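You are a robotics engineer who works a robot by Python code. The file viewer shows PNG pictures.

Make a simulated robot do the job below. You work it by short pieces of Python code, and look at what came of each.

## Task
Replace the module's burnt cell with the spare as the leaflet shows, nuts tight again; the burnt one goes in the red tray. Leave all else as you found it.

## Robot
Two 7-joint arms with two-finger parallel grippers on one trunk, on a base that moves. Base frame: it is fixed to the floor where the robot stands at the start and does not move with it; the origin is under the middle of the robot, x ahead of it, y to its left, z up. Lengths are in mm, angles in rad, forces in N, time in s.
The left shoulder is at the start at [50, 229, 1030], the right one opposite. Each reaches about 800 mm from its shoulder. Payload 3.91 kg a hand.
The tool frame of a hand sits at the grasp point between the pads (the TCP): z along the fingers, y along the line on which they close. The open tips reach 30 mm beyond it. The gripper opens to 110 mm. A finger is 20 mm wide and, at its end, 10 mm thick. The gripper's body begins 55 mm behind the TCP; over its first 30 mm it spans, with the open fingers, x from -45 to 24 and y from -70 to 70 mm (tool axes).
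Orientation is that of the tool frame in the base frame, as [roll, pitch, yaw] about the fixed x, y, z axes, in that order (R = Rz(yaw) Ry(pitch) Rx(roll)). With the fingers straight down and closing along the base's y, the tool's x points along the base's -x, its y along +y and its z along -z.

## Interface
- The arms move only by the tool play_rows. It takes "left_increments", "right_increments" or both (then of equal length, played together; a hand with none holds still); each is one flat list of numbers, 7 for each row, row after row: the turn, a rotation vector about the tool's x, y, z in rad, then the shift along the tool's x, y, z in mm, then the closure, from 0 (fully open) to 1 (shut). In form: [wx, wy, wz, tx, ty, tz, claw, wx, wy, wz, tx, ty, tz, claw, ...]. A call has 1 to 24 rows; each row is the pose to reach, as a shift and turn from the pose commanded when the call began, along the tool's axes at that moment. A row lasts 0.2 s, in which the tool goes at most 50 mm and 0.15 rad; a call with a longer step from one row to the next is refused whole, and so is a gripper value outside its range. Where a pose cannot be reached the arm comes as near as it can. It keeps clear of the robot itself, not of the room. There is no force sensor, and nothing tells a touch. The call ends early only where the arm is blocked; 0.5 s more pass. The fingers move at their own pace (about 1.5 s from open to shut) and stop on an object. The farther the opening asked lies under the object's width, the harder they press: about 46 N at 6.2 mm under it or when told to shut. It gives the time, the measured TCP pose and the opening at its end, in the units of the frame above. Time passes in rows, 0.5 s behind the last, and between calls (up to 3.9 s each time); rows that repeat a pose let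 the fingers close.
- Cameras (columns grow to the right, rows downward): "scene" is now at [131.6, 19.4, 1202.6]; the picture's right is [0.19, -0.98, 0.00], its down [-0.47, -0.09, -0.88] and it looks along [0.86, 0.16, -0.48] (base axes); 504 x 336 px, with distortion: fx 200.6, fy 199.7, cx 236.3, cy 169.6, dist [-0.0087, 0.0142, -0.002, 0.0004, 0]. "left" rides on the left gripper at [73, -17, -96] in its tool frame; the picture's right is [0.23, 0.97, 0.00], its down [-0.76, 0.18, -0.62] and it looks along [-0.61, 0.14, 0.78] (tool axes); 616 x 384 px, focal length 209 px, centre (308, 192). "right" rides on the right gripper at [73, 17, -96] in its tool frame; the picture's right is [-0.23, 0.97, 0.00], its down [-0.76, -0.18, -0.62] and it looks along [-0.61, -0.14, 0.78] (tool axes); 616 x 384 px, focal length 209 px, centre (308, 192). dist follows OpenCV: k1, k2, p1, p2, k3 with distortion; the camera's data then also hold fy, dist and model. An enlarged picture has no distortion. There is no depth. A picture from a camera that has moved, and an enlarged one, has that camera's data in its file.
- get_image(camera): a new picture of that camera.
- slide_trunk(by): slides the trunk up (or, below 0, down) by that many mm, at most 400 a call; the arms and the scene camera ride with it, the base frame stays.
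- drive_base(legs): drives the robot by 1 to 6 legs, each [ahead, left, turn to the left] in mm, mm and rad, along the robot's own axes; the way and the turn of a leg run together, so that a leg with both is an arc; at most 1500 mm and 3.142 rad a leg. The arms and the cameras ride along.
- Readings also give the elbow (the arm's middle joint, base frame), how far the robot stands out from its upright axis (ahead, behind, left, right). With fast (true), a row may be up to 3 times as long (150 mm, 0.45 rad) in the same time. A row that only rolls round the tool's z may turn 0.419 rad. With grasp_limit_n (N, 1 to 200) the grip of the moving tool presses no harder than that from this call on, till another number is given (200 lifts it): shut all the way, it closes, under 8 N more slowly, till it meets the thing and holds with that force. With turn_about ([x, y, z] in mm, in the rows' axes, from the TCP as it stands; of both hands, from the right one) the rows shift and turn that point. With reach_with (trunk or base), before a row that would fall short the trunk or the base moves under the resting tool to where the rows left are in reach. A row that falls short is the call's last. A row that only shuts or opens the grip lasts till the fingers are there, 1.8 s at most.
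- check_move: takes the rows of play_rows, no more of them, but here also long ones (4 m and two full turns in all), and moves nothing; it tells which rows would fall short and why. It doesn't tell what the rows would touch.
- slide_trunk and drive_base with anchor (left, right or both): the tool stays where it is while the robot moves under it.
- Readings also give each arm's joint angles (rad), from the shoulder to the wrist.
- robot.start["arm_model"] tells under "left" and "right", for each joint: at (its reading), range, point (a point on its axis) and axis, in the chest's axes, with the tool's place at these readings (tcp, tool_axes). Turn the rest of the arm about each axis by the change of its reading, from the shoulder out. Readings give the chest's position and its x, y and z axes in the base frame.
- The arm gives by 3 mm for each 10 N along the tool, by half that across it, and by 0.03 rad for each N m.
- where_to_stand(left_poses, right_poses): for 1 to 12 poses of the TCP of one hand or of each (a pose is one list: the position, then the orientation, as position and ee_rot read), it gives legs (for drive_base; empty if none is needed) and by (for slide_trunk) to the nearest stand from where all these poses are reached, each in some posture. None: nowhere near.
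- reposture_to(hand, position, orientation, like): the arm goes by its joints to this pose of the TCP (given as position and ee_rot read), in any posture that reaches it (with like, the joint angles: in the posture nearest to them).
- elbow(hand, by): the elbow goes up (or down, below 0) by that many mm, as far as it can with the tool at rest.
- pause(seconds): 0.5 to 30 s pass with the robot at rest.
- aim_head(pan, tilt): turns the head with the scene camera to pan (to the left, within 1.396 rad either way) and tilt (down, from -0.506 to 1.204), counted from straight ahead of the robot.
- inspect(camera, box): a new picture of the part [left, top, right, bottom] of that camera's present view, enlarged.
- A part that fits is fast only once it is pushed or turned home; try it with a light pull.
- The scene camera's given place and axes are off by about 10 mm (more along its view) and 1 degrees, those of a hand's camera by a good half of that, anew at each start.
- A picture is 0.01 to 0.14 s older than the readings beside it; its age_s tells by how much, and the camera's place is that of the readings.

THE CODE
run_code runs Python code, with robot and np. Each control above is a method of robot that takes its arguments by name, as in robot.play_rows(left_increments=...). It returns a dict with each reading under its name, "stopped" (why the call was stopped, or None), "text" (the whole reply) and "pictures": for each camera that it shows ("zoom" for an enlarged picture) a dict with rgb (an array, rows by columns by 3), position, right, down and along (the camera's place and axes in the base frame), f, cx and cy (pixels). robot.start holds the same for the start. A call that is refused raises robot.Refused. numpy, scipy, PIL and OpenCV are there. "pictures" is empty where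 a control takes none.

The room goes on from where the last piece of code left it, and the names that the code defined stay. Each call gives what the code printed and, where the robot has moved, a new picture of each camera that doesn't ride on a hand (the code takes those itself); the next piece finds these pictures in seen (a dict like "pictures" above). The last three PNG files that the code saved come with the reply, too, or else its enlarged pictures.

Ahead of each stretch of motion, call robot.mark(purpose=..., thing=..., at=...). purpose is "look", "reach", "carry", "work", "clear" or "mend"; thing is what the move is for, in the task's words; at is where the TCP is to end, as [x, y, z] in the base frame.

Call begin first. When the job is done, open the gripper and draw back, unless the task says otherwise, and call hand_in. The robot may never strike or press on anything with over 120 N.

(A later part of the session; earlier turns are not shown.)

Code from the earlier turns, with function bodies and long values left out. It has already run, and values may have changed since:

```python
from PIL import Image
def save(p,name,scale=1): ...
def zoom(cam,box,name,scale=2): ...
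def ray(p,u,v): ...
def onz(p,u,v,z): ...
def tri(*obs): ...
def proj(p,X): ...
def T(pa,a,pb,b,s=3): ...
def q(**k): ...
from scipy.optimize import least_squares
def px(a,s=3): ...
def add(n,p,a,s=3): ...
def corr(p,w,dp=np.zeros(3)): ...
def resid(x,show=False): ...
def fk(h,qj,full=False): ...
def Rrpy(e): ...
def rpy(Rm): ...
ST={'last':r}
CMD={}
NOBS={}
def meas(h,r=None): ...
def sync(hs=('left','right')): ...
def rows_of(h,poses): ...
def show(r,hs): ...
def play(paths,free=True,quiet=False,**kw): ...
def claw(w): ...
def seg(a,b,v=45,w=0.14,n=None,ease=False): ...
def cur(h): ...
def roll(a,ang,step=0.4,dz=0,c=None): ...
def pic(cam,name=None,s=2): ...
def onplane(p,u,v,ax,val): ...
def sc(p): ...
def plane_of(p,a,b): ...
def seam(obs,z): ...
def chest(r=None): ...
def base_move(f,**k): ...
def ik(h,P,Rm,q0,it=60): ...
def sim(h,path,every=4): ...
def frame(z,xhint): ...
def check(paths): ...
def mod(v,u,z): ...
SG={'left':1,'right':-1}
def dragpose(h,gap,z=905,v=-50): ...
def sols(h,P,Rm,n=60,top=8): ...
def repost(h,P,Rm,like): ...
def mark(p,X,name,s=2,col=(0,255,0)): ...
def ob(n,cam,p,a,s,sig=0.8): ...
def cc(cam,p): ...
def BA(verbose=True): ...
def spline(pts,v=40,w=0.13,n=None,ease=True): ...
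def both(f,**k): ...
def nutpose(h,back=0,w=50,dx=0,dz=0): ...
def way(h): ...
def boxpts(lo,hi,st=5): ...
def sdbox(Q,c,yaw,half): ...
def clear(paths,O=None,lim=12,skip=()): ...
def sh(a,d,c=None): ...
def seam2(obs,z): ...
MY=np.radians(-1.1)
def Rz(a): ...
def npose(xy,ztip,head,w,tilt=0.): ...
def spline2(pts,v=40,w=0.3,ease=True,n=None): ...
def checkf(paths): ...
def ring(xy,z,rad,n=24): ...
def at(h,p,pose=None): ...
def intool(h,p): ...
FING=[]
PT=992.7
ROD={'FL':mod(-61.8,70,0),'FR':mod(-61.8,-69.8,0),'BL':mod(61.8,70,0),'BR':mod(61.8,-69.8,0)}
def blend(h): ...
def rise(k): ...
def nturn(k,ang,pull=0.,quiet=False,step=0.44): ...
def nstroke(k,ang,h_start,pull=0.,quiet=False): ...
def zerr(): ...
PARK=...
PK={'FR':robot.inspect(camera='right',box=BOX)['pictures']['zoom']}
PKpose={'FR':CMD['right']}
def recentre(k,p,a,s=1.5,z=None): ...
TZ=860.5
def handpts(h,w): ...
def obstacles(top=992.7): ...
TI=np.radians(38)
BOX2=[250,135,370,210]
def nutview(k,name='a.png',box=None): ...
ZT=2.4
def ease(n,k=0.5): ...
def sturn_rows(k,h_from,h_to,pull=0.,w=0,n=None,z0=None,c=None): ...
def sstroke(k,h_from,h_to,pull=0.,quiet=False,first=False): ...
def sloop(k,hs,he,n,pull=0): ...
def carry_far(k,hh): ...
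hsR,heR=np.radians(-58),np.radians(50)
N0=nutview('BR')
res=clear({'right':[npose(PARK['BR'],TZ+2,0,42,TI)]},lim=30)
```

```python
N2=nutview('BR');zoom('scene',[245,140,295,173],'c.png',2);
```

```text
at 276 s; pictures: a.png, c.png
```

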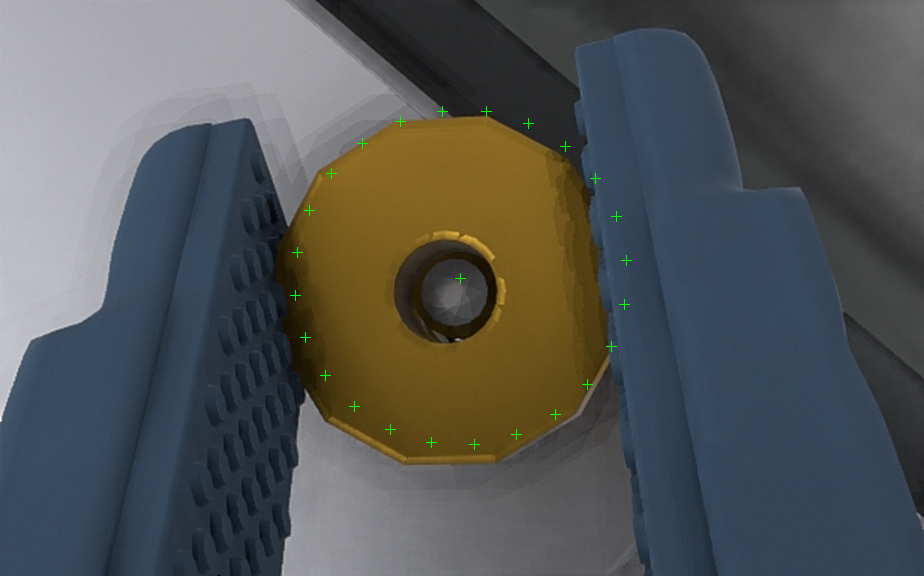

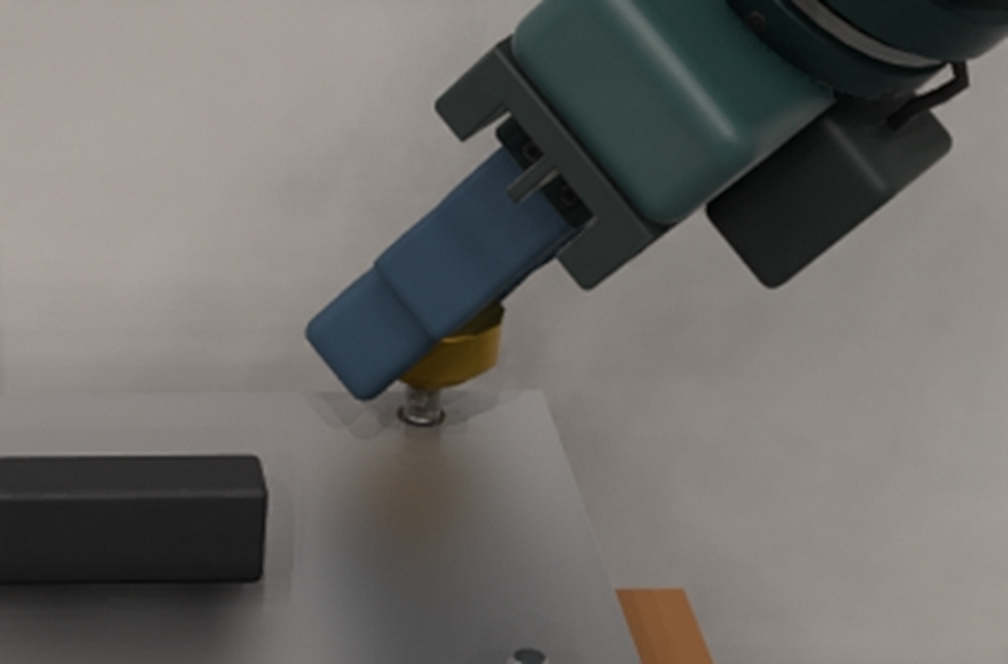

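```python
CMD['right']=(CMD['right'][0]+[0.0,0,0],CMD['right'][1])
a=cur('right');off=np.array([0.8,1.2,0])
r=play({'right':[sh(a,off),sh(npose(ROD['BR'],1010,heR-0.06,0,TI),off)]},free=False)
if zerr()>-2.5:
    k='BR';a=cur('right');hh=heR-0.06;g=npose(PARK[k],TZ+2.0,0,0,TI)
    path=spline2([a,sh(npose(ROD[k],1024,hh,0,TI),off),npose(ROD[k]+[-60,0,0],1036,hh*0.6,0,TI),npose(PARK[k]+[40,0,0],1020,hh*0.2,0,TI),npose(PARK[k],930,0,0,TI),npose(PARK[k],878,0,0,TI)],v=35,w=0.2)+seg(npose(PARK[k],878,0,0,TI),g,n=3)
    clear({'right':path})
    r=play({'right':path},fast=True,free=False)
    pa=robot.inspect(camera='right',box=BOX2)['pictures']['zoom']
    robot.mark(purpose='clear',thing='back right nut',at=[float(v) for v in g[0]])
    r=play({'right':[sh(cur('right'),[0,0,0],claw(42))]})
    PK[k]=robot.inspect(camera='right',box=BOX2)['pictures']['zoom'];PKpose[k]=CMD['right']
    Image.fromarray(np.hstack([pa['rgb'],PK[k]['rgb']])).save('a.png')
```

```text
right t 277.2 pos [1252.2 -223.6 1039.6] err [-0.9 -0.  -0.2] rerr [ 3. -4. -1.] open 26.9 q [0.86, 1.66, -1.31, 0.71, -0.61, 0.89, -1.02]
clearance {('right', 'fingers', 'table'): (2.0, 14)}
right t 280.6 pos [1020.6 -151.6  889.5] err [ 0.6 -1.6 -2.8] rerr [0. 0. 1.] open 26.9 q [-0.8, 2.12, -0.59, 2.03, 0.05, -0.74, -0.15]
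right t 281.2 pos [1020.6 -151.5  889.7] err [ 0.6 -1.5 -2.6] rerr [2. 0. 3.] open 41.8 q [-0.8, 2.12, -0.59, 2.03, 0.05, -0.74, -0.15]
at 281 s; pictures: scene, a.png
```

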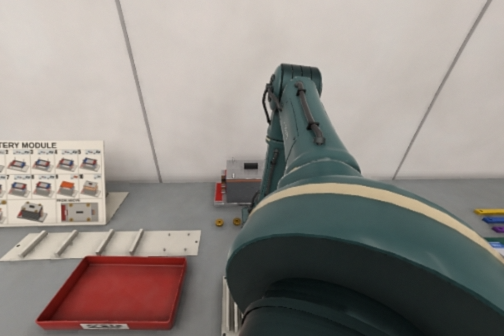

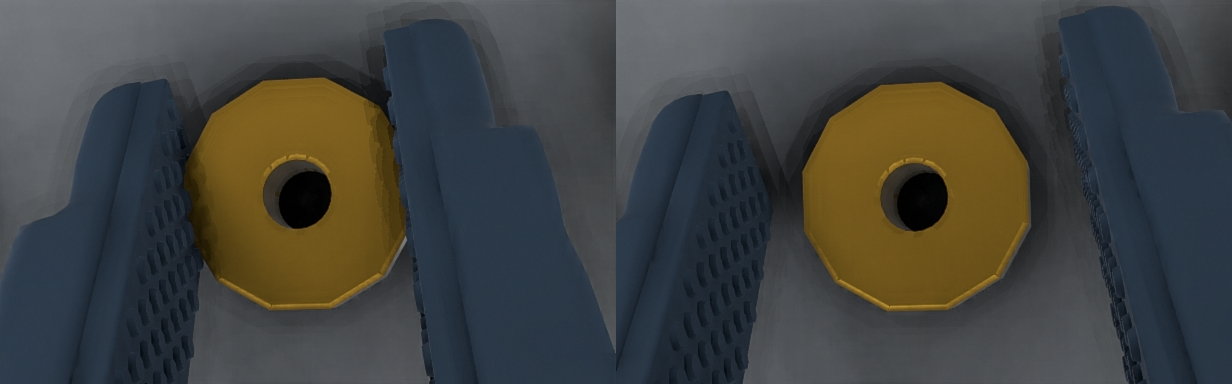

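```python
a=cur('right')
path=spline2([a,sh(a,[-10,0,60]),(np.array([1020,-290,1070.]),a[1],a[2])],v=40)
checkf({'right':path});clear({'right':path})
robot.mark(purpose='clear',thing='back right nut',at=[1020,-290,1070])
r=play({'right':path})
robot.mark(purpose='reach',thing='burnt cell',at=[1020,-290,1070])
r=base_move(robot.drive_base,legs=[[0,0,-1.049],[67,-66,0]],anchor='right');sync()
r=robot.aim_head(pan=0,tilt=0.5);ST['last']=r
print(r['text'])
```

```text
every row is in reach
clearance {}
right t 283.1 pos [1019.3 -289.4 1070.7] err [-0.7  0.6  0.7] rerr [1. 1. 2.] open 41.8 q [0.18, 2.54, -1.5, 2.16, -0.47, -0.22, -0.04]
t 291.1 chest [ 386.9  -81.  1244.6] [0.0001, 0.0001, 0.1051] [390.3, -77.9, 0.107]
left t 291.1 pos [ 807.8  203.4 1110.4] err [ 0.1  1.1 -0.4] rerr [0. 3. 1.] open 50.1 q [1.93, 1.3, -1.93, 2.29, -1.96, 0.92, 0.74]
right t 291.1 pos [1019.3 -290.5 1071.2] err [431.3 426.4   1.2] rerr [ -3.   0. 937.] open 41.8 q [-0.94, 2.56, 0.52, 1.66, 1.32, -0.58, -1.8]
time_s: 292.9
left_position: [807.7, 203.6, 1110.4]
left_ee_rot: [-3.14, -0.712, -0.296]
left_opening: 50.1
left_joint angles: [1.932, 1.299, -1.929, 2.288, -1.963, 0.925, 0.738]
left_elbow: [478.2, 456.6, 1271.5]
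right_position: [1019.2, -290.6, 1071.4]
right_ee_rot: [3.139, -0.664, -0.006]
right_opening: 41.8
right_joint angles: [-0.942, 2.562, 0.522, 1.656, 1.319, -0.583, -1.801]
right_elbow: [702.6, -440.2, 1387.1]
trunk travel left (down, up): [-464.0, 39.0]
robot x, y, heading: [390.3, -77.9, 0.107]
stands out: [635.0, 295.0, 588.0, 463.0]
chest position: [386.8, -80.9, 1244.6]
chest axes: [[0.9945, 0.105, 0.0], [-0.105, 0.9945, 0.0], [0.0, 0.0, 1.0]]
head pan, tilt: [0.0, 0.499]
at 293 s; pictures: scene
```

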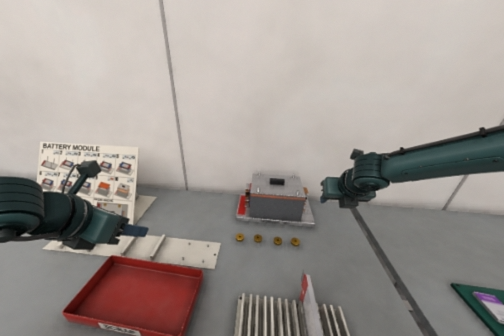

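```python
r=base_move(robot.drive_base,legs=[[0,0,-0.105-0.01],[69,-65,0]]);sync()
ZT5=944.2;GAM=np.radians(40)
def tabpose(h,z=ZT5,back=0,w=4.6,du=0,dv=0,gam=GAM,vi=1.0,ui=106.3):
    sg=SG[h];zt=np.array([np.cos(gam),-sg*np.sin(gam),0]);xt=np.array([-np.sin(gam),-sg*np.cos(gam),0])
    tcp=np.array([vi+dv,sg*ui+du,z])-10*xt-(30+back)*zt
    return (mod(*tcp),Rz(MY)@frame(zt,xt),claw(w))
for h in SG:
    g=tabpose(h,z=ZT5+135);print(g[0]);o=sols(h,g[0],g[1],n=40,top=10)
```

```text
t 295.0 chest [ 456.5 -147.5 1245.2] [0.0003, 0.0002, -0.0111] [456.7, -149.0, -0.011]
left t 295.0 pos [ 907.1   86.1 1109.2] err [-0.5  0.  -1.8] rerr [-1. -2. -1.] open 50.1 q [1.93, 1.3, -1.93, 2.29, -1.96, 0.92, 0.74]
right t 295.0 pos [1059.3 -430.6 1070.3] err [-1.1 -1.6 -1.3] rerr [-2. -0. -2.] open 41.8 q [-0.94, 2.56, 0.52, 1.66, 1.32, -0.58, -1.8]
[1185.8  -13.  1079.2]
left 0.76 [0.89, 0.35, -0.61, 0.96, 2.09, -0.47, 0.17] elb [ 748.8  175.3 1071.6]
left 0.73 [1.39, 0.52, -1.83, 0.96, -2.12, -0.46, -1.0] elb [ 783.1  216.3 1189.6]
left 0.7 [1.28, 0.54, -1.59, 0.96, 0.69, 0.39, 2.3] elb [ 775.4  219.5 1165.3]
left 0.66 [0.83, 0.26, -0.38, 0.96, 1.81, -0.57, 0.25] elb [ 745.3  150.6 1055.9]
left 0.63 [0.82, 0.23, -0.32, 0.96, 1.74, -0.6, 0.27] elb [ 744.7  143.  1052.5]
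left 0.48 [1.3, 0.54, -1.64, 0.96, -2.39, -0.4, -0.87] elb [ 776.7  219.3 1169.7]
left 0.46 [1.29, 0.54, -1.62, 0.96, -2.41, -0.39, -0.86] elb [ 776.3  219.4 1168.3]
left 0.33 [1.25, 0.54, -1.54, 0.96, -2.54, -0.37, -0.79] elb [ 773.6  219.5 1159.7]
left 0.29 [1.57, 0.44, -2.28, 0.96, 1.47, 0.64, 2.03] elb [ 797.5  195.5 1232. ]
[1180.7 -279.4 1079.2]
right 0.8 [1.36, 0.51, -1.76, 1.0, 1.07, 0.39, 2.04] elb [ 775.1 -514.7 1181.7]
right 0.67 [1.31, 0.52, -1.67, 1.0, -2.19, -0.36, -1.05] elb [ 772.  -515.9 1172.2]
right 0.65 [0.83, 0.25, -0.43, 1.0, 1.79, -0.5, 0.31] elb [ 737.5 -448.9 1053.4]
right 0.59 [0.93, 0.39, -0.78, 1.0, 2.27, -0.34, 0.12] elb [ 744.7 -484.8 1081.2]
right 0.55 [0.94, 0.4, -0.81, 1.0, 2.31, -0.33, 0.1] elb [ 745.3 -486.7 1083.3]
right 0.5 [1.26, 0.52, -1.56, 1.0, -2.36, -0.33, -0.96] elb [ 768.3 -516.3 1160.5]
right 0.48 [1.5, 0.46, -2.09, 1.0, -1.73, -0.53, -1.2] elb [ 786.1 -503.4 1215.5]
right 0.45 [1.51, 0.46, -2.12, 1.0, 1.44, 0.54, 1.93] elb [ 787.1 -501.8 1218.4]
right 0.33 [0.79, -0.07, 0.19, 1.0, 1.2, -0.83, 0.27] elb [ 736.9 -361.6 1040.3]
right 0.22 [0.82, -0.18, 0.41, 1.0, 1.03, -0.94, 0.2] elb [ 741.  -332.3 1049.5]
at 295 s; pictures: scene
```

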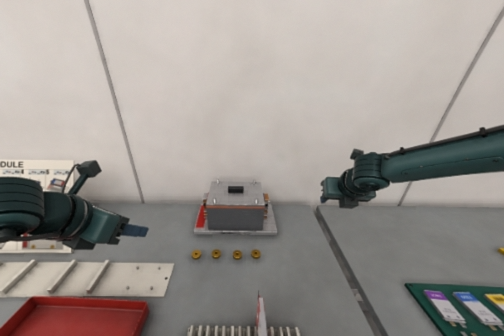

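```python
for h in ('right','left'):
    g=tabpose(h,z=ZT5+150,back=110)
    like,e=ik(h,g[0],g[1],[1.55,0.8,-1.8,1.5,-2.1,-0.4,-1.0]);print(g[0],np.round(like,2).tolist(),e)
    robot.mark(purpose='reach',thing='burnt cell',at=[float(v) for v in g[0]])
    r=repost(h,g[0],g[1],like)
pic('scene','a.png',2);
clear({h:[sh(cur(h),[0,0,-z]) for z in (0,70,135)] for h in SG},lim=40)
```

```text
[1095.1 -348.5 1094.2] [1.31, 0.91, -1.67, 1.48, -1.97, -0.33, -1.32] 7.726215726820552e-06
right t 299.9 pos [1094.9 -347.2 1092.8] err [-0.2  1.3 -1.4] rerr [ 3. -0. -2.] open 41.8 q [1.27, 0.91, -1.62, 1.48, -2.01, -0.31, -1.31]
[1102.9   59.3 1094.2] [1.39, 0.92, -1.79, 1.43, -2.07, -0.41, -1.16] 2.84405842078195e-06
left t 302.7 pos [1103.6   58.7 1093.9] err [ 0.7 -0.6 -0.3] rerr [-3. -1.  2.] open 50.1 q [1.36, 0.92, -1.74, 1.44, -2.11, -0.39, -1.15]
clearance {('left', 'body', 'table'): (27.7, 2), ('right', 'body', 'table'): (27.7, 2)}
at 303 s; pictures: scene, a.png
```

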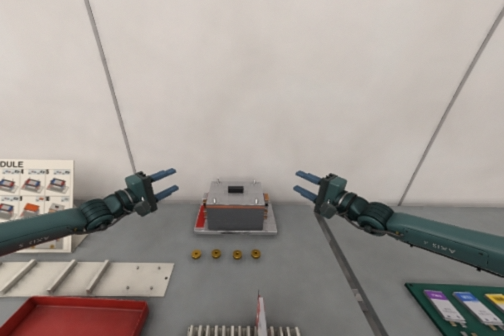

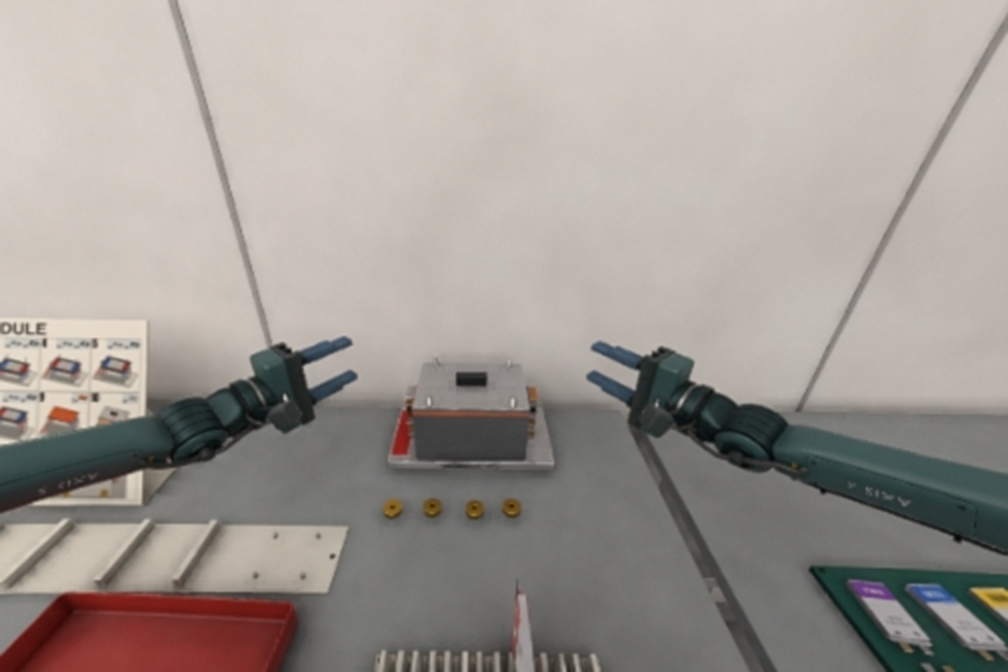

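```python
robot.mark(purpose='reach',thing='burnt cell',at=[float(v) for v in tabpose('right',back=26)[0]])
r=base_move(robot.slide_trunk,by=-125)
for h in SG: blend(h)
paths=both(lambda h:[tabpose(h,back=60,z=ZT5+3),tabpose(h,back=26)],v=22)
clear(paths);checkf(paths)
r=play(paths)
def tabpts(h,layers=(4,5,6),du=0,dz=0):
    return np.array([mod(v,SG[h]*120+du,ZT5+dz+(l-5)*14.54) for l in layers for v in(-20,20)])
TB={'left':[260,105,380,180],'right':[236,105,356,180]}
def tabview(h,name,pts=None,box=None,s=2):
    p=robot.inspect(camera=h,box=box or TB[h])['pictures']['zoom'];mark(at(h,p),tabpts(h) if pts is None else pts,name,s);return p
TL=tabview('left','a.png');TR=tabview('right','b.png');zoom('scene',[165,115,315,215],'c.png',2.5);
```

```text
t 304.8 chest [ 455.7 -147.  1117.7] [0.0, -0.0002, -0.011] [457.0, -149.3, -0.011]
left t 304.8 pos [1102.6   59.2  970. ] err [ 0.3 -0.3  0.3] rerr [-4.  0.  2.] open 50.1 q [1.38, 0.92, -1.77, 1.44, -2.08, -0.39, -1.16]
right t 304.8 pos [1094.3 -349.9  969.6] err [-0.2 -1.6 -0.1] rerr [ 3.  1. -2.] open 41.8 q [1.3, 0.91, -1.65, 1.49, -1.97, -0.32, -1.32]
clearance {}
every row is in reach
left t 306.3 pos [1166.8    4.1  944.8] err [ 0.6 -0.   0.6] rerr [-4. -2. -1.] open 5.4 q [1.36, 0.61, -1.8, 1.06, -2.11, -0.46, -1.06]
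right t 306.3 pos [1161.4 -297.4  944.6] err [ 0.9 -1.7  0.4] rerr [-2. -2. -1.] open 5.3 q [1.33, 0.6, -1.73, 1.11, -2.05, -0.39, -1.18]
at 306 s; pictures: scene, a.png, b.png, c.png
```

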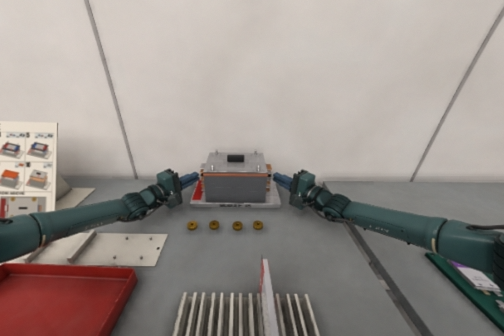

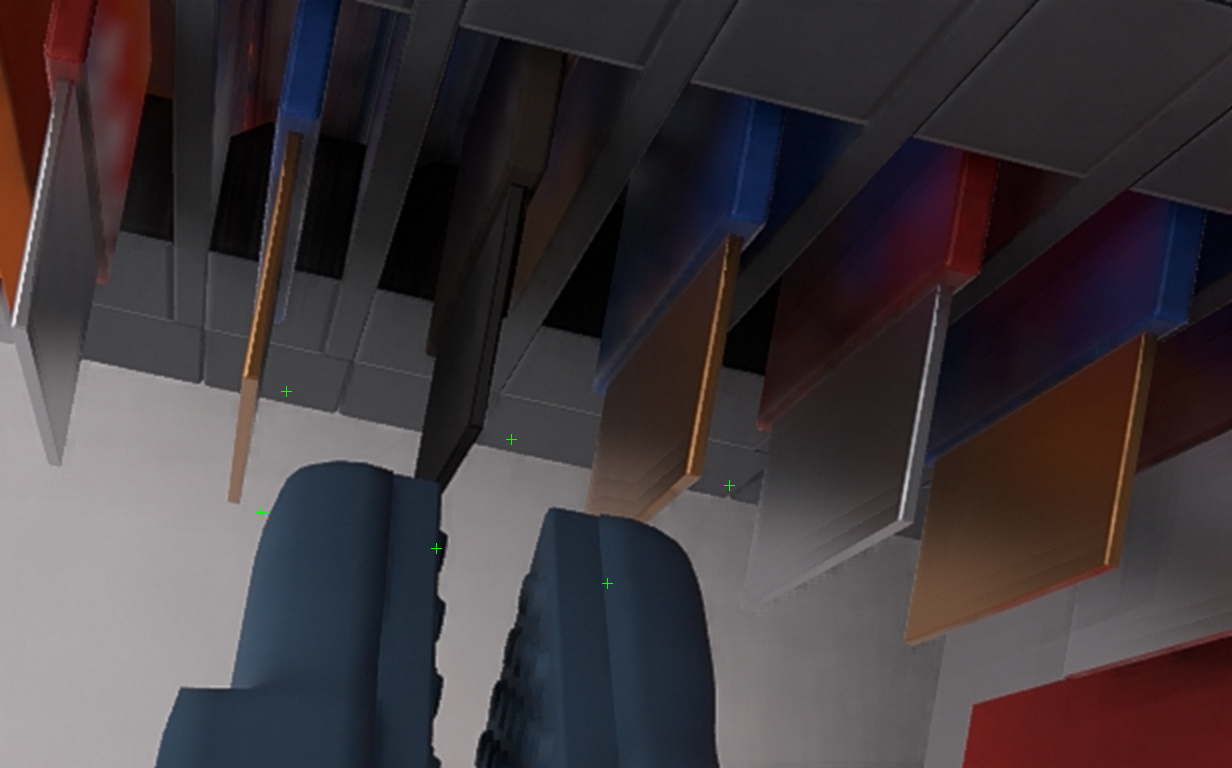

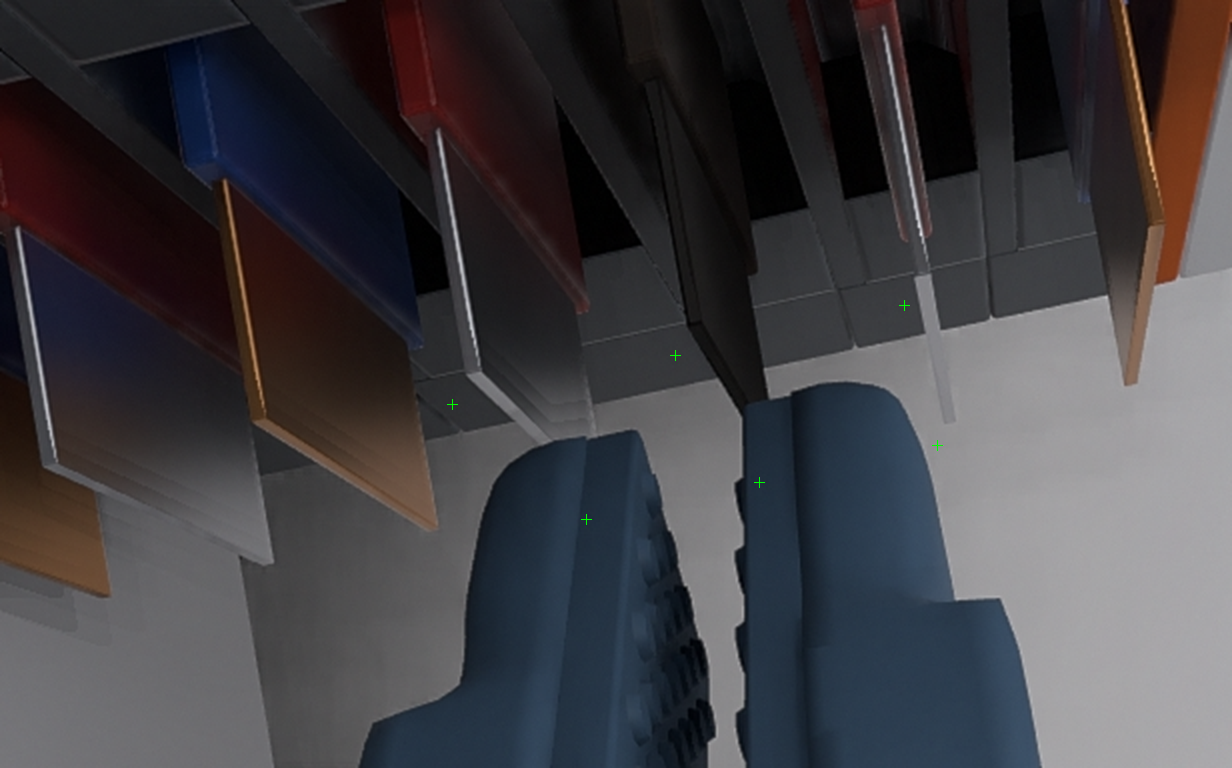

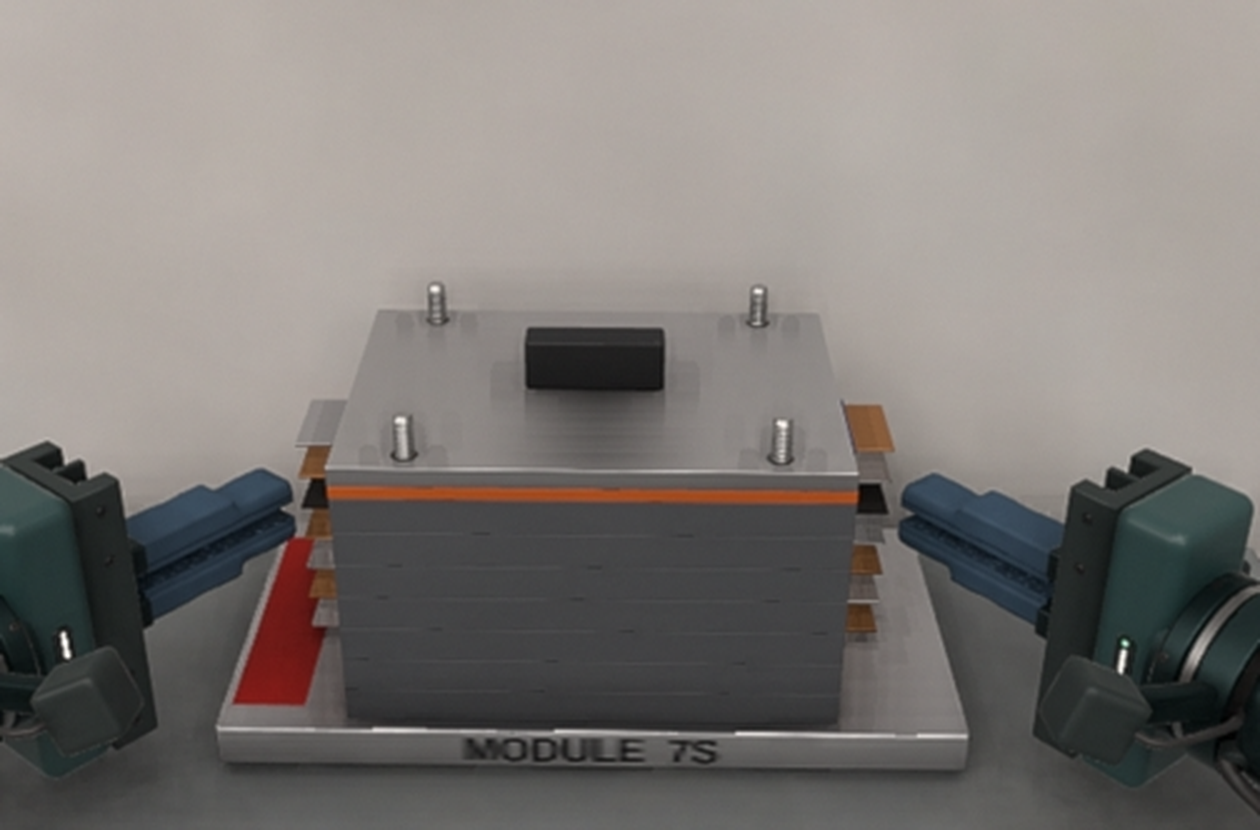

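```python
def fitoff(h,p,pairs,s=2,rot=False):
    c=at(h,p);X=np.array([a for a,b in pairs]);U=np.array([px(b,s) for a,b in pairs])
    f=lambda d:(proj(c,X-d)-U).ravel()
    s_=least_squares(f,np.zeros(3));print(h,'hand is off by',s_.x,'resid px',np.round(s_.fun,1).tolist());return s_.x
def tp(h,l,v,du=0,dz=0): return mod(v,SG[h]*120+du,ZT5+dz+(l-5)*14.54)
dL=fitoff('left',TL,[(tp('left',l,v),b) for l,v,b in[(6,-20,(250,379)),(6,20,(234,502)),(5,-20,(476,428)),(4,-20,(694,477)),(7,-20,(17,326)),(7,20,(55,464)),(3,-20,(906,522)),(2,-20,(1111,566)),(2,20,(912,642))]])
dR=fitoff('right',TR,[(tp('right',l,v),b) for l,v,b in[(7,-20,(1156,224)),(7,20,(1131,384)),(6,-20,(922,275)),(6,20,(949,422)),(5,-20,(696,323)),(4,-20,(474,373)),(3,-20,(260,421)),(3,20,(433,528)),(2,-20,(50,467)),(2,20,(268,562))]])
for h,p,pts in(('left',TL,[(440,482),(551,508),(393,472),(181,688),(232,687)]),('right',TR,[(638,431),(744,403),(1000,599),(956,600)])):
    ct=cc(h,intool(h,p));print(h,[np.round(onplane(ct,*px(a,2),0,9.7),1).tolist() for a in pts])
```

```text
left hand is off by [-0.5  0.4 -2.3] resid px [-0.0, 0.3, -0.2, 0.7, -0.3, -0.2, 0.1, -1.4, 0.2, 2.0, -0.3, 1.4, 0.3, -1.2, 1.0, -1.2, -1.0, -0.1]
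right hand is off by [-1.4 -2.  -1.4] resid px [0.1, -0.6, -0.3, -0.6, -0.1, -0.3, 0.6, -0.6, -0.8, 0.8, -0.2, 0.1, -0.4, -0.2, 0.3, 0.8, 0.5, -0.2, 0.5, 1.1]
left [[9.7, -3.7, 29.8], [9.7, 3.6, 29.4], [9.7, -6.8, 29.8], [9.7, -17.1, 1.0], [9.7, -14.5, 2.0]]
right [[9.7, -3.4, 29.5], [9.7, 3.5, 30.2], [9.7, 16.9, 1.3], [9.7, 14.6, 2.1]]
at 306 s; pictures: none, as the robot has not moved
```

```python
r_=robot.get_image(camera='left');print(r_['text'])
TL=tabview('left','a.png');TR=tabview('right','b.png')
```

```text
taken
at 306 s; pictures: a.png, b.png
```

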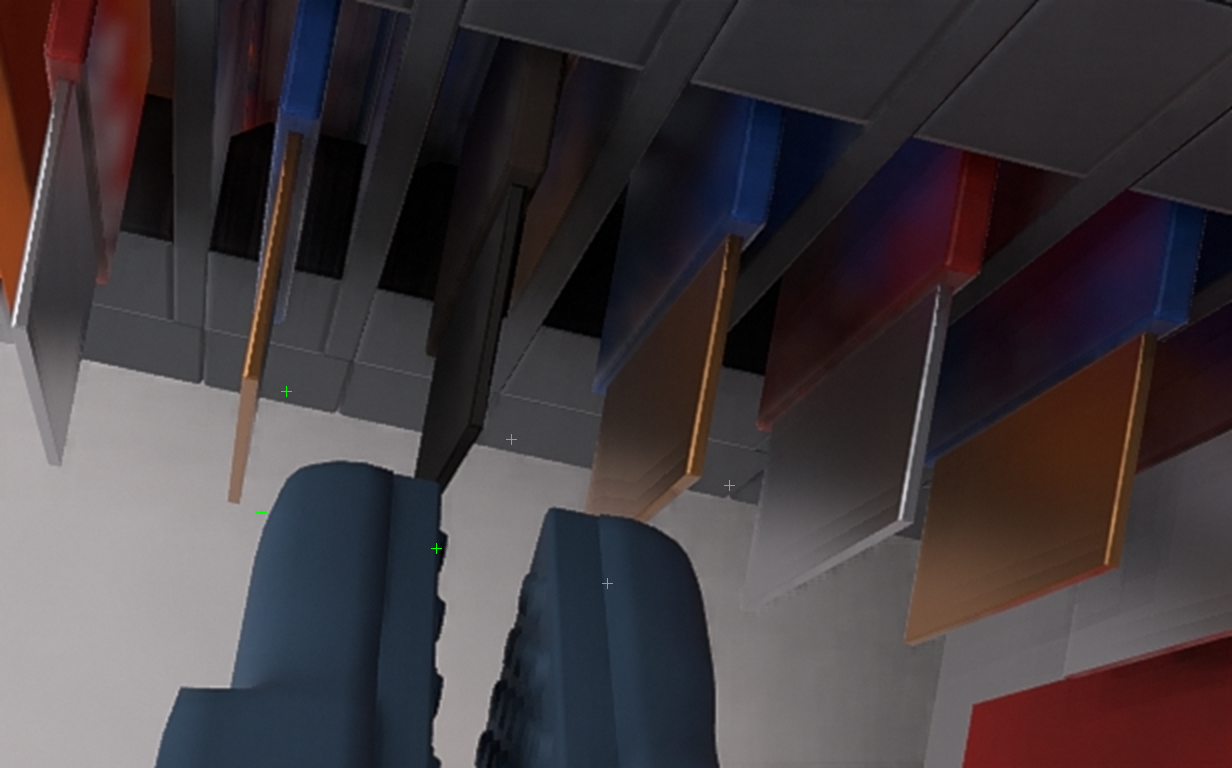

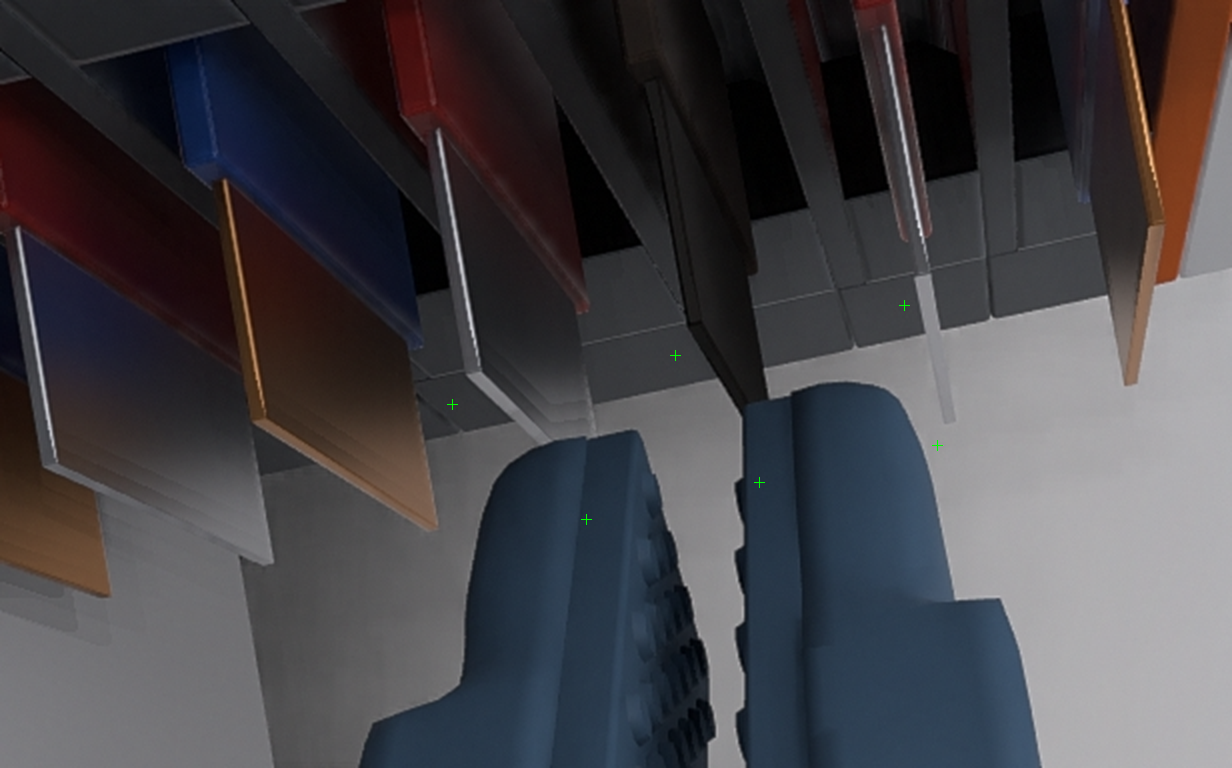

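```python
FING=[(h,p,np.array([X[0],np.sign(X[1])*55.8,29.8]),u,v) for h,p,X,u,v in FING]
for h,p,a,X in (('left',TL,(440,482),(9.6,-3.6,29.8)),('left',TL,(551,508),(9.6,3.6,29.8)),('right',TR,(638,431),(9.6,-3.5,29.8)),('right',TR,(744,403),(9.6,3.5,29.8))):
    FING.append((h,intool(h,p),np.array(X))+px(a,2))
for k,a in dict(tabL=(11,325),tabLb=(50,463)).items(): ob(k,'left',TL,a,2,1.2)
for k,a in dict(tabR=(1163,223),tabRb=(1137,383)).items(): ob(k,'right',TR,a,2,1.2)
M4=BA()
for k,v in M4.items():
    if k[:2] in('to','pl','or','ba','st','ta','bo','ce'):print(k,v)
for h,p,pts in(('left',TL,[(263,520),(248,600),(232,687)]),('right',TR,[(925,470),(940,540),(956,600)])):
    ct=cc(h,intool(h,p));print(h,[np.round(onplane(ct,*px(a,2),0,6),1).tolist() for a in pts])
```

```text
scene [0.14, -0.13, -0.33] [-5.6 -0.7  7.1]
left [0.15, 0.04, 0.08] [ 1.9 -1.  -0.2]
right [-0.19, 0.23, 0.05] [0.3 2.7 2.3]
rms 0.3602910018838776 fing [ 0.3  0.6  0.1 -0.5 -0.3 -0.  -0.  -0.5  0.3  0.2 -0.  -0.   0.   0.3  0.1 -0.2  0.3  0.4 -0.4 -0.4  0.  -0.3  0.1  0.8]
baseFLbot [1120.7    3.1  864.2]
baseFLtop [1122.1    3.4  880. ]
baseFRtop [1116.8 -293.9  879.7]
boardBR [1001.    42.8  865.1]
boardFL [913.8 623.3 863.6]
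boardFR [904.   44.6 863. ]
cellFarTopL [ 841.7 -195.3  967.4]
cellNearBotL [ 673.6 -191.7  870.1]
cellNearTopL [ 673.2 -191.1  967.9]
cellTabBot [ 637.9 -195.4  899.3]
cellTabTop [ 637.5 -195.3  938.4]
orFL [1127.6  -47.6  981.9]
orFR [1123.3 -243.1  982. ]
plBL [1272.6  -50.6  994.4]
plBR [1269.1 -245.6  994.5]
plFL [1127.6  -47.6  994.3]
plFR [1123.4 -242.8  994.5]
stackFLbot [1127.8  -47.9  880.5]
stackFRbot [1123.9 -243.2  881.1]
tabL [1180.9  -26.5  975.7]
tabLb [1220.7  -27.2  975.7]
tabR [1176.3 -266.2  975.6]
tabRb [1215.9 -267.   975.7]
topBL [1260.9  -77.8 1012. ]
topBR [1259.7 -217.9 1011. ]
topFL [1137.8  -75.6 1011.6]
topFR [1135.1 -215.2 1011.5]
left [[6.0, -14.5, 26.9], [6.0, -14.6, 16.9], [6.0, -14.6, 7.2]]
right [[6.0, 14.1, 23.4], [6.0, 14.3, 14.6], [6.0, 14.7, 7.7]]
at 306 s; pictures: none, as the robot has not moved
```

```python
MC=np.array([1198.3,-146.7,0]);ZT5=946.0;PT=994.4;RT=1011.5;TZ=862.5;FT5=952.9
ROD={'FL':mod(-61.8,70,0),'FR':mod(-61.8,-69.8,0),'BL':mod(61.8,70,0),'BR':mod(61.8,-69.8,0)}
_tab=tabpose
def tabpose(h,z=None,**k): return _tab(h,z=ZT5 if z is None else z,**k)
dL=fitoff('left',TL,[(tp('left',l,v),b) for l,v,b in[(6,-20,(250,379)),(6,20,(234,502)),(5,-20,(476,428)),(4,-20,(694,477)),(7,-20,(17,326)),(7,20,(55,464)),(3,-20,(906,522)),(2,-20,(1111,566)),(2,20,(912,642))]])
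dR=fitoff('right',TR,[(tp('right',l,v),b) for l,v,b in[(7,-20,(1156,224)),(7,20,(1131,384)),(6,-20,(922,275)),(6,20,(949,422)),(5,-20,(696,323)),(4,-20,(474,373)),(3,-20,(260,421)),(3,20,(433,528)),(2,-20,(50,467)),(2,20,(268,562))]])
for h,d in(('left',dL),('right',dR)): CMD[h]=(CMD[h][0]+d,CMD[h][1]);NOBS[h]=10
paths={h:seg(cur(h),tabpose(h,back=23),n=2)+seg(tabpose(h,back=23),tabpose(h),n=6) for h in SG}
robot.mark(purpose='reach',thing='burnt cell',at=[float(v) for v in tabpose('right')[0]])
r=play(paths,free=False)
TL=tabview('left','a.png');TR=tabview('right','b.png')
```

```text
left hand is off by [ 1.  -0.3 -0.7] resid px [-0.0, 0.3, -0.3, 0.6, -0.3, -0.1, 0.1, -1.3, 0.2, 2.1, -0.4, 1.3, 0.3, -1.2, 1.0, -1.2, -1.0, -0.2]
right hand is off by [ 0.  -1.7  0.2] resid px [0.2, -0.4, -0.3, -0.7, -0.0, -0.1, 0.6, -0.7, -0.8, 0.9, -0.2, 0.2, -0.4, -0.2, 0.3, 0.5, 0.4, -0.3, 0.5, 0.8]
left t 308.3 pos [1184.9  -14.5  945.4] err [-0.4 -1.3 -0.6] rerr [-4. -2. -1.] open 5.4 q [1.37, 0.52, -1.83, 0.95, -2.13, -0.47, -1.0]
right t 308.3 pos [1178.3 -280.5  945.7] err [-1.9 -0.9 -0.3] rerr [-4. -2.  3.] open 5.0 q [1.35, 0.51, -1.77, 0.99, -2.07, -0.41, -1.11]
at 308 s; pictures: scene, a.png, b.png
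```

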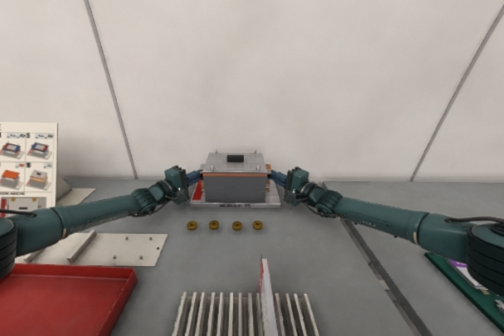

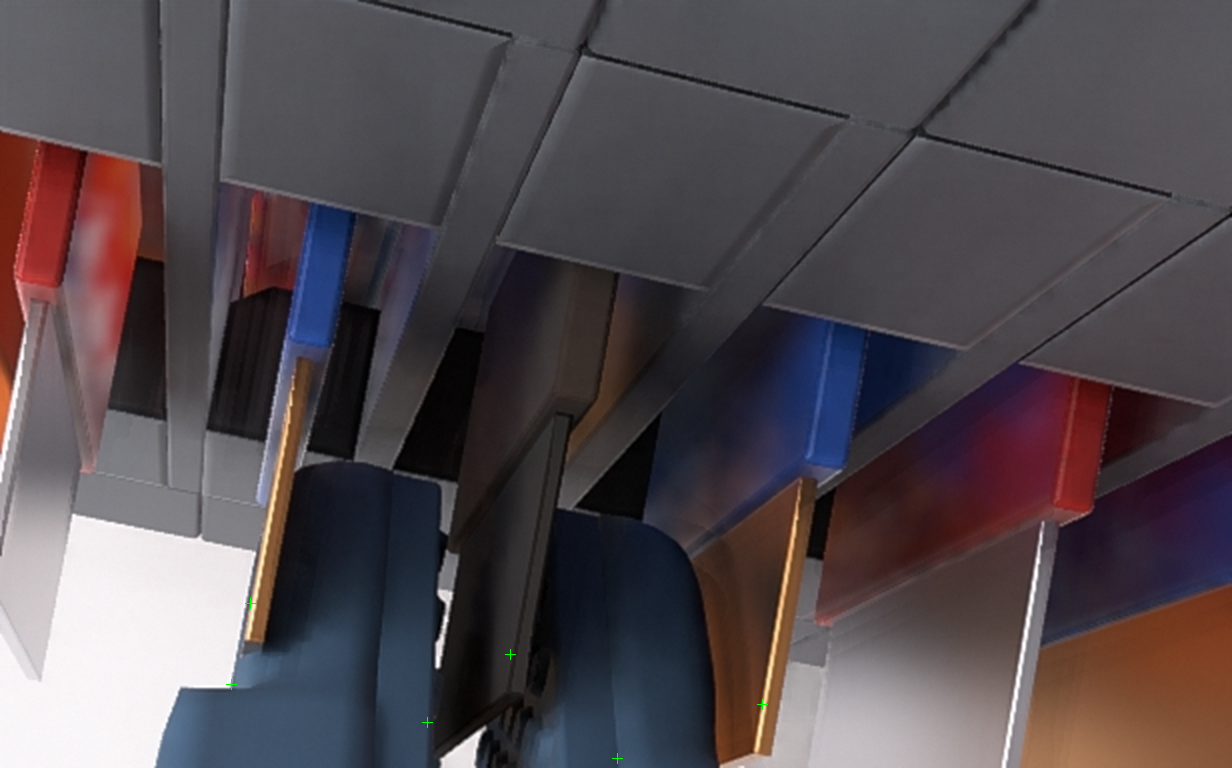

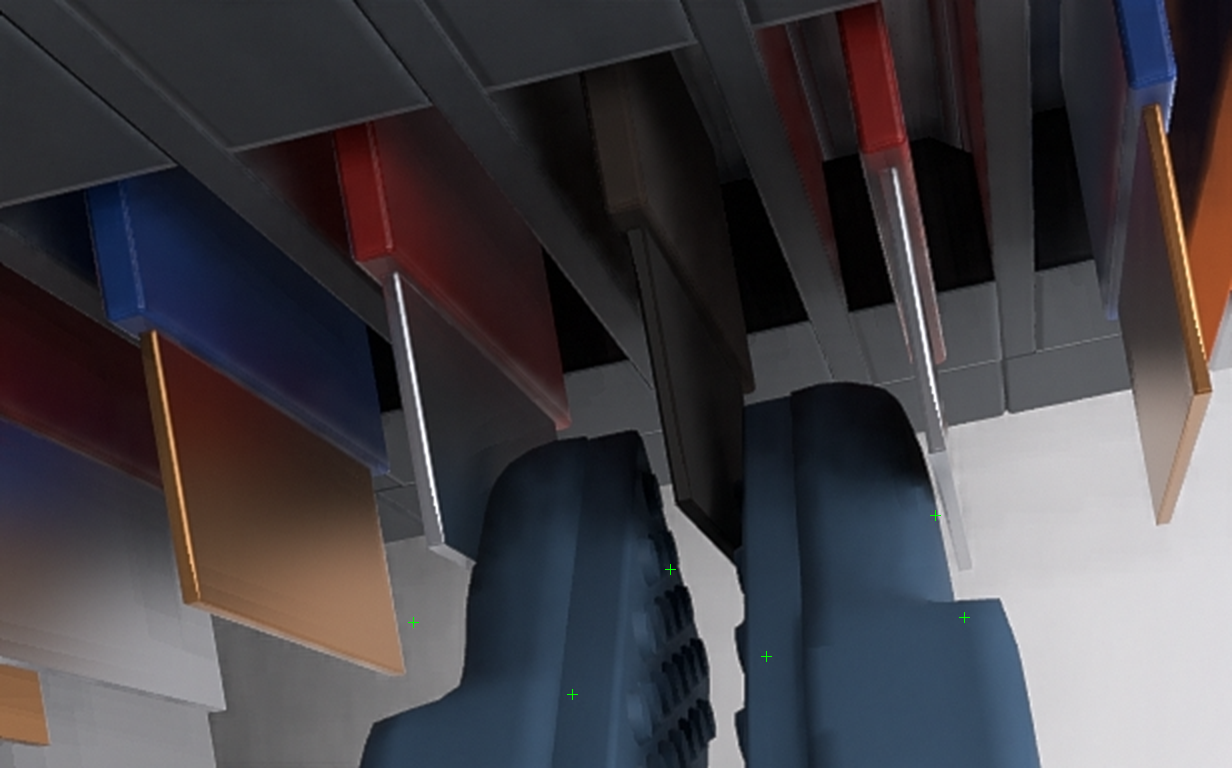

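```python
dL=fitoff('left',TL,[(tp('left',l,v),b) for l,v,b in[(6,-20,(255,643)),(5,-20,(516,694)),(4,-20,(763,755)),(7,20,(38,678))]]+[(tp('left',l,-20,du=-15.5),b) for l,b in[(7,(38,303)),(6,(303,360)),(5,(562,416)),(4,(807,479)),(3,(1049,522))]])
dR=fitoff('right',TR,[(tp('right',l,v),b) for l,v,b in[(7,-20,(1203,392)),(7,20,(1163,523)),(6,-20,(937,452)),(6,20,(964,569)),(5,-20,(684,501)),(4,-20,(437,547)),(3,-20,(191,603)),(3,20,(402,673))]]+[(tp('right',l,-20,du=15.5),b) for l,b in[(7,(1151,106)),(6,(888,170)),(5,(635,230)),(4,(392,274)),(3,(149,332))]])
zoom('scene',[185,150,295,205],'c.png',3);pic('right','b.png');pic('left','a.png');
```

```text
left hand is off by [-0.3 -2.1  0.6] resid px [-0.7, 0.1, -1.1, -0.1, 0.9, -6.2, -2.1, -1.0, -0.7, 2.6, 0.4, 2.7, -0.2, 2.3, 1.8, -2.6, 1.2, 1.7]
right hand is off by [-4.2 -4.5 -0.8] resid px [0.7, -1.6, 0.5, -0.7, 0.9, -3.8, 0.9, -3.7, -0.9, -1.5, -1.5, 1.5, 1.4, -1.4, -0.8, 1.1, 0.8, 2.0, 0.5, 0.1, -0.4, -0.9, -2.1, 5.1, 0.2, 3.3]
at 308 s; pictures: c.png, b.png, a.png
```

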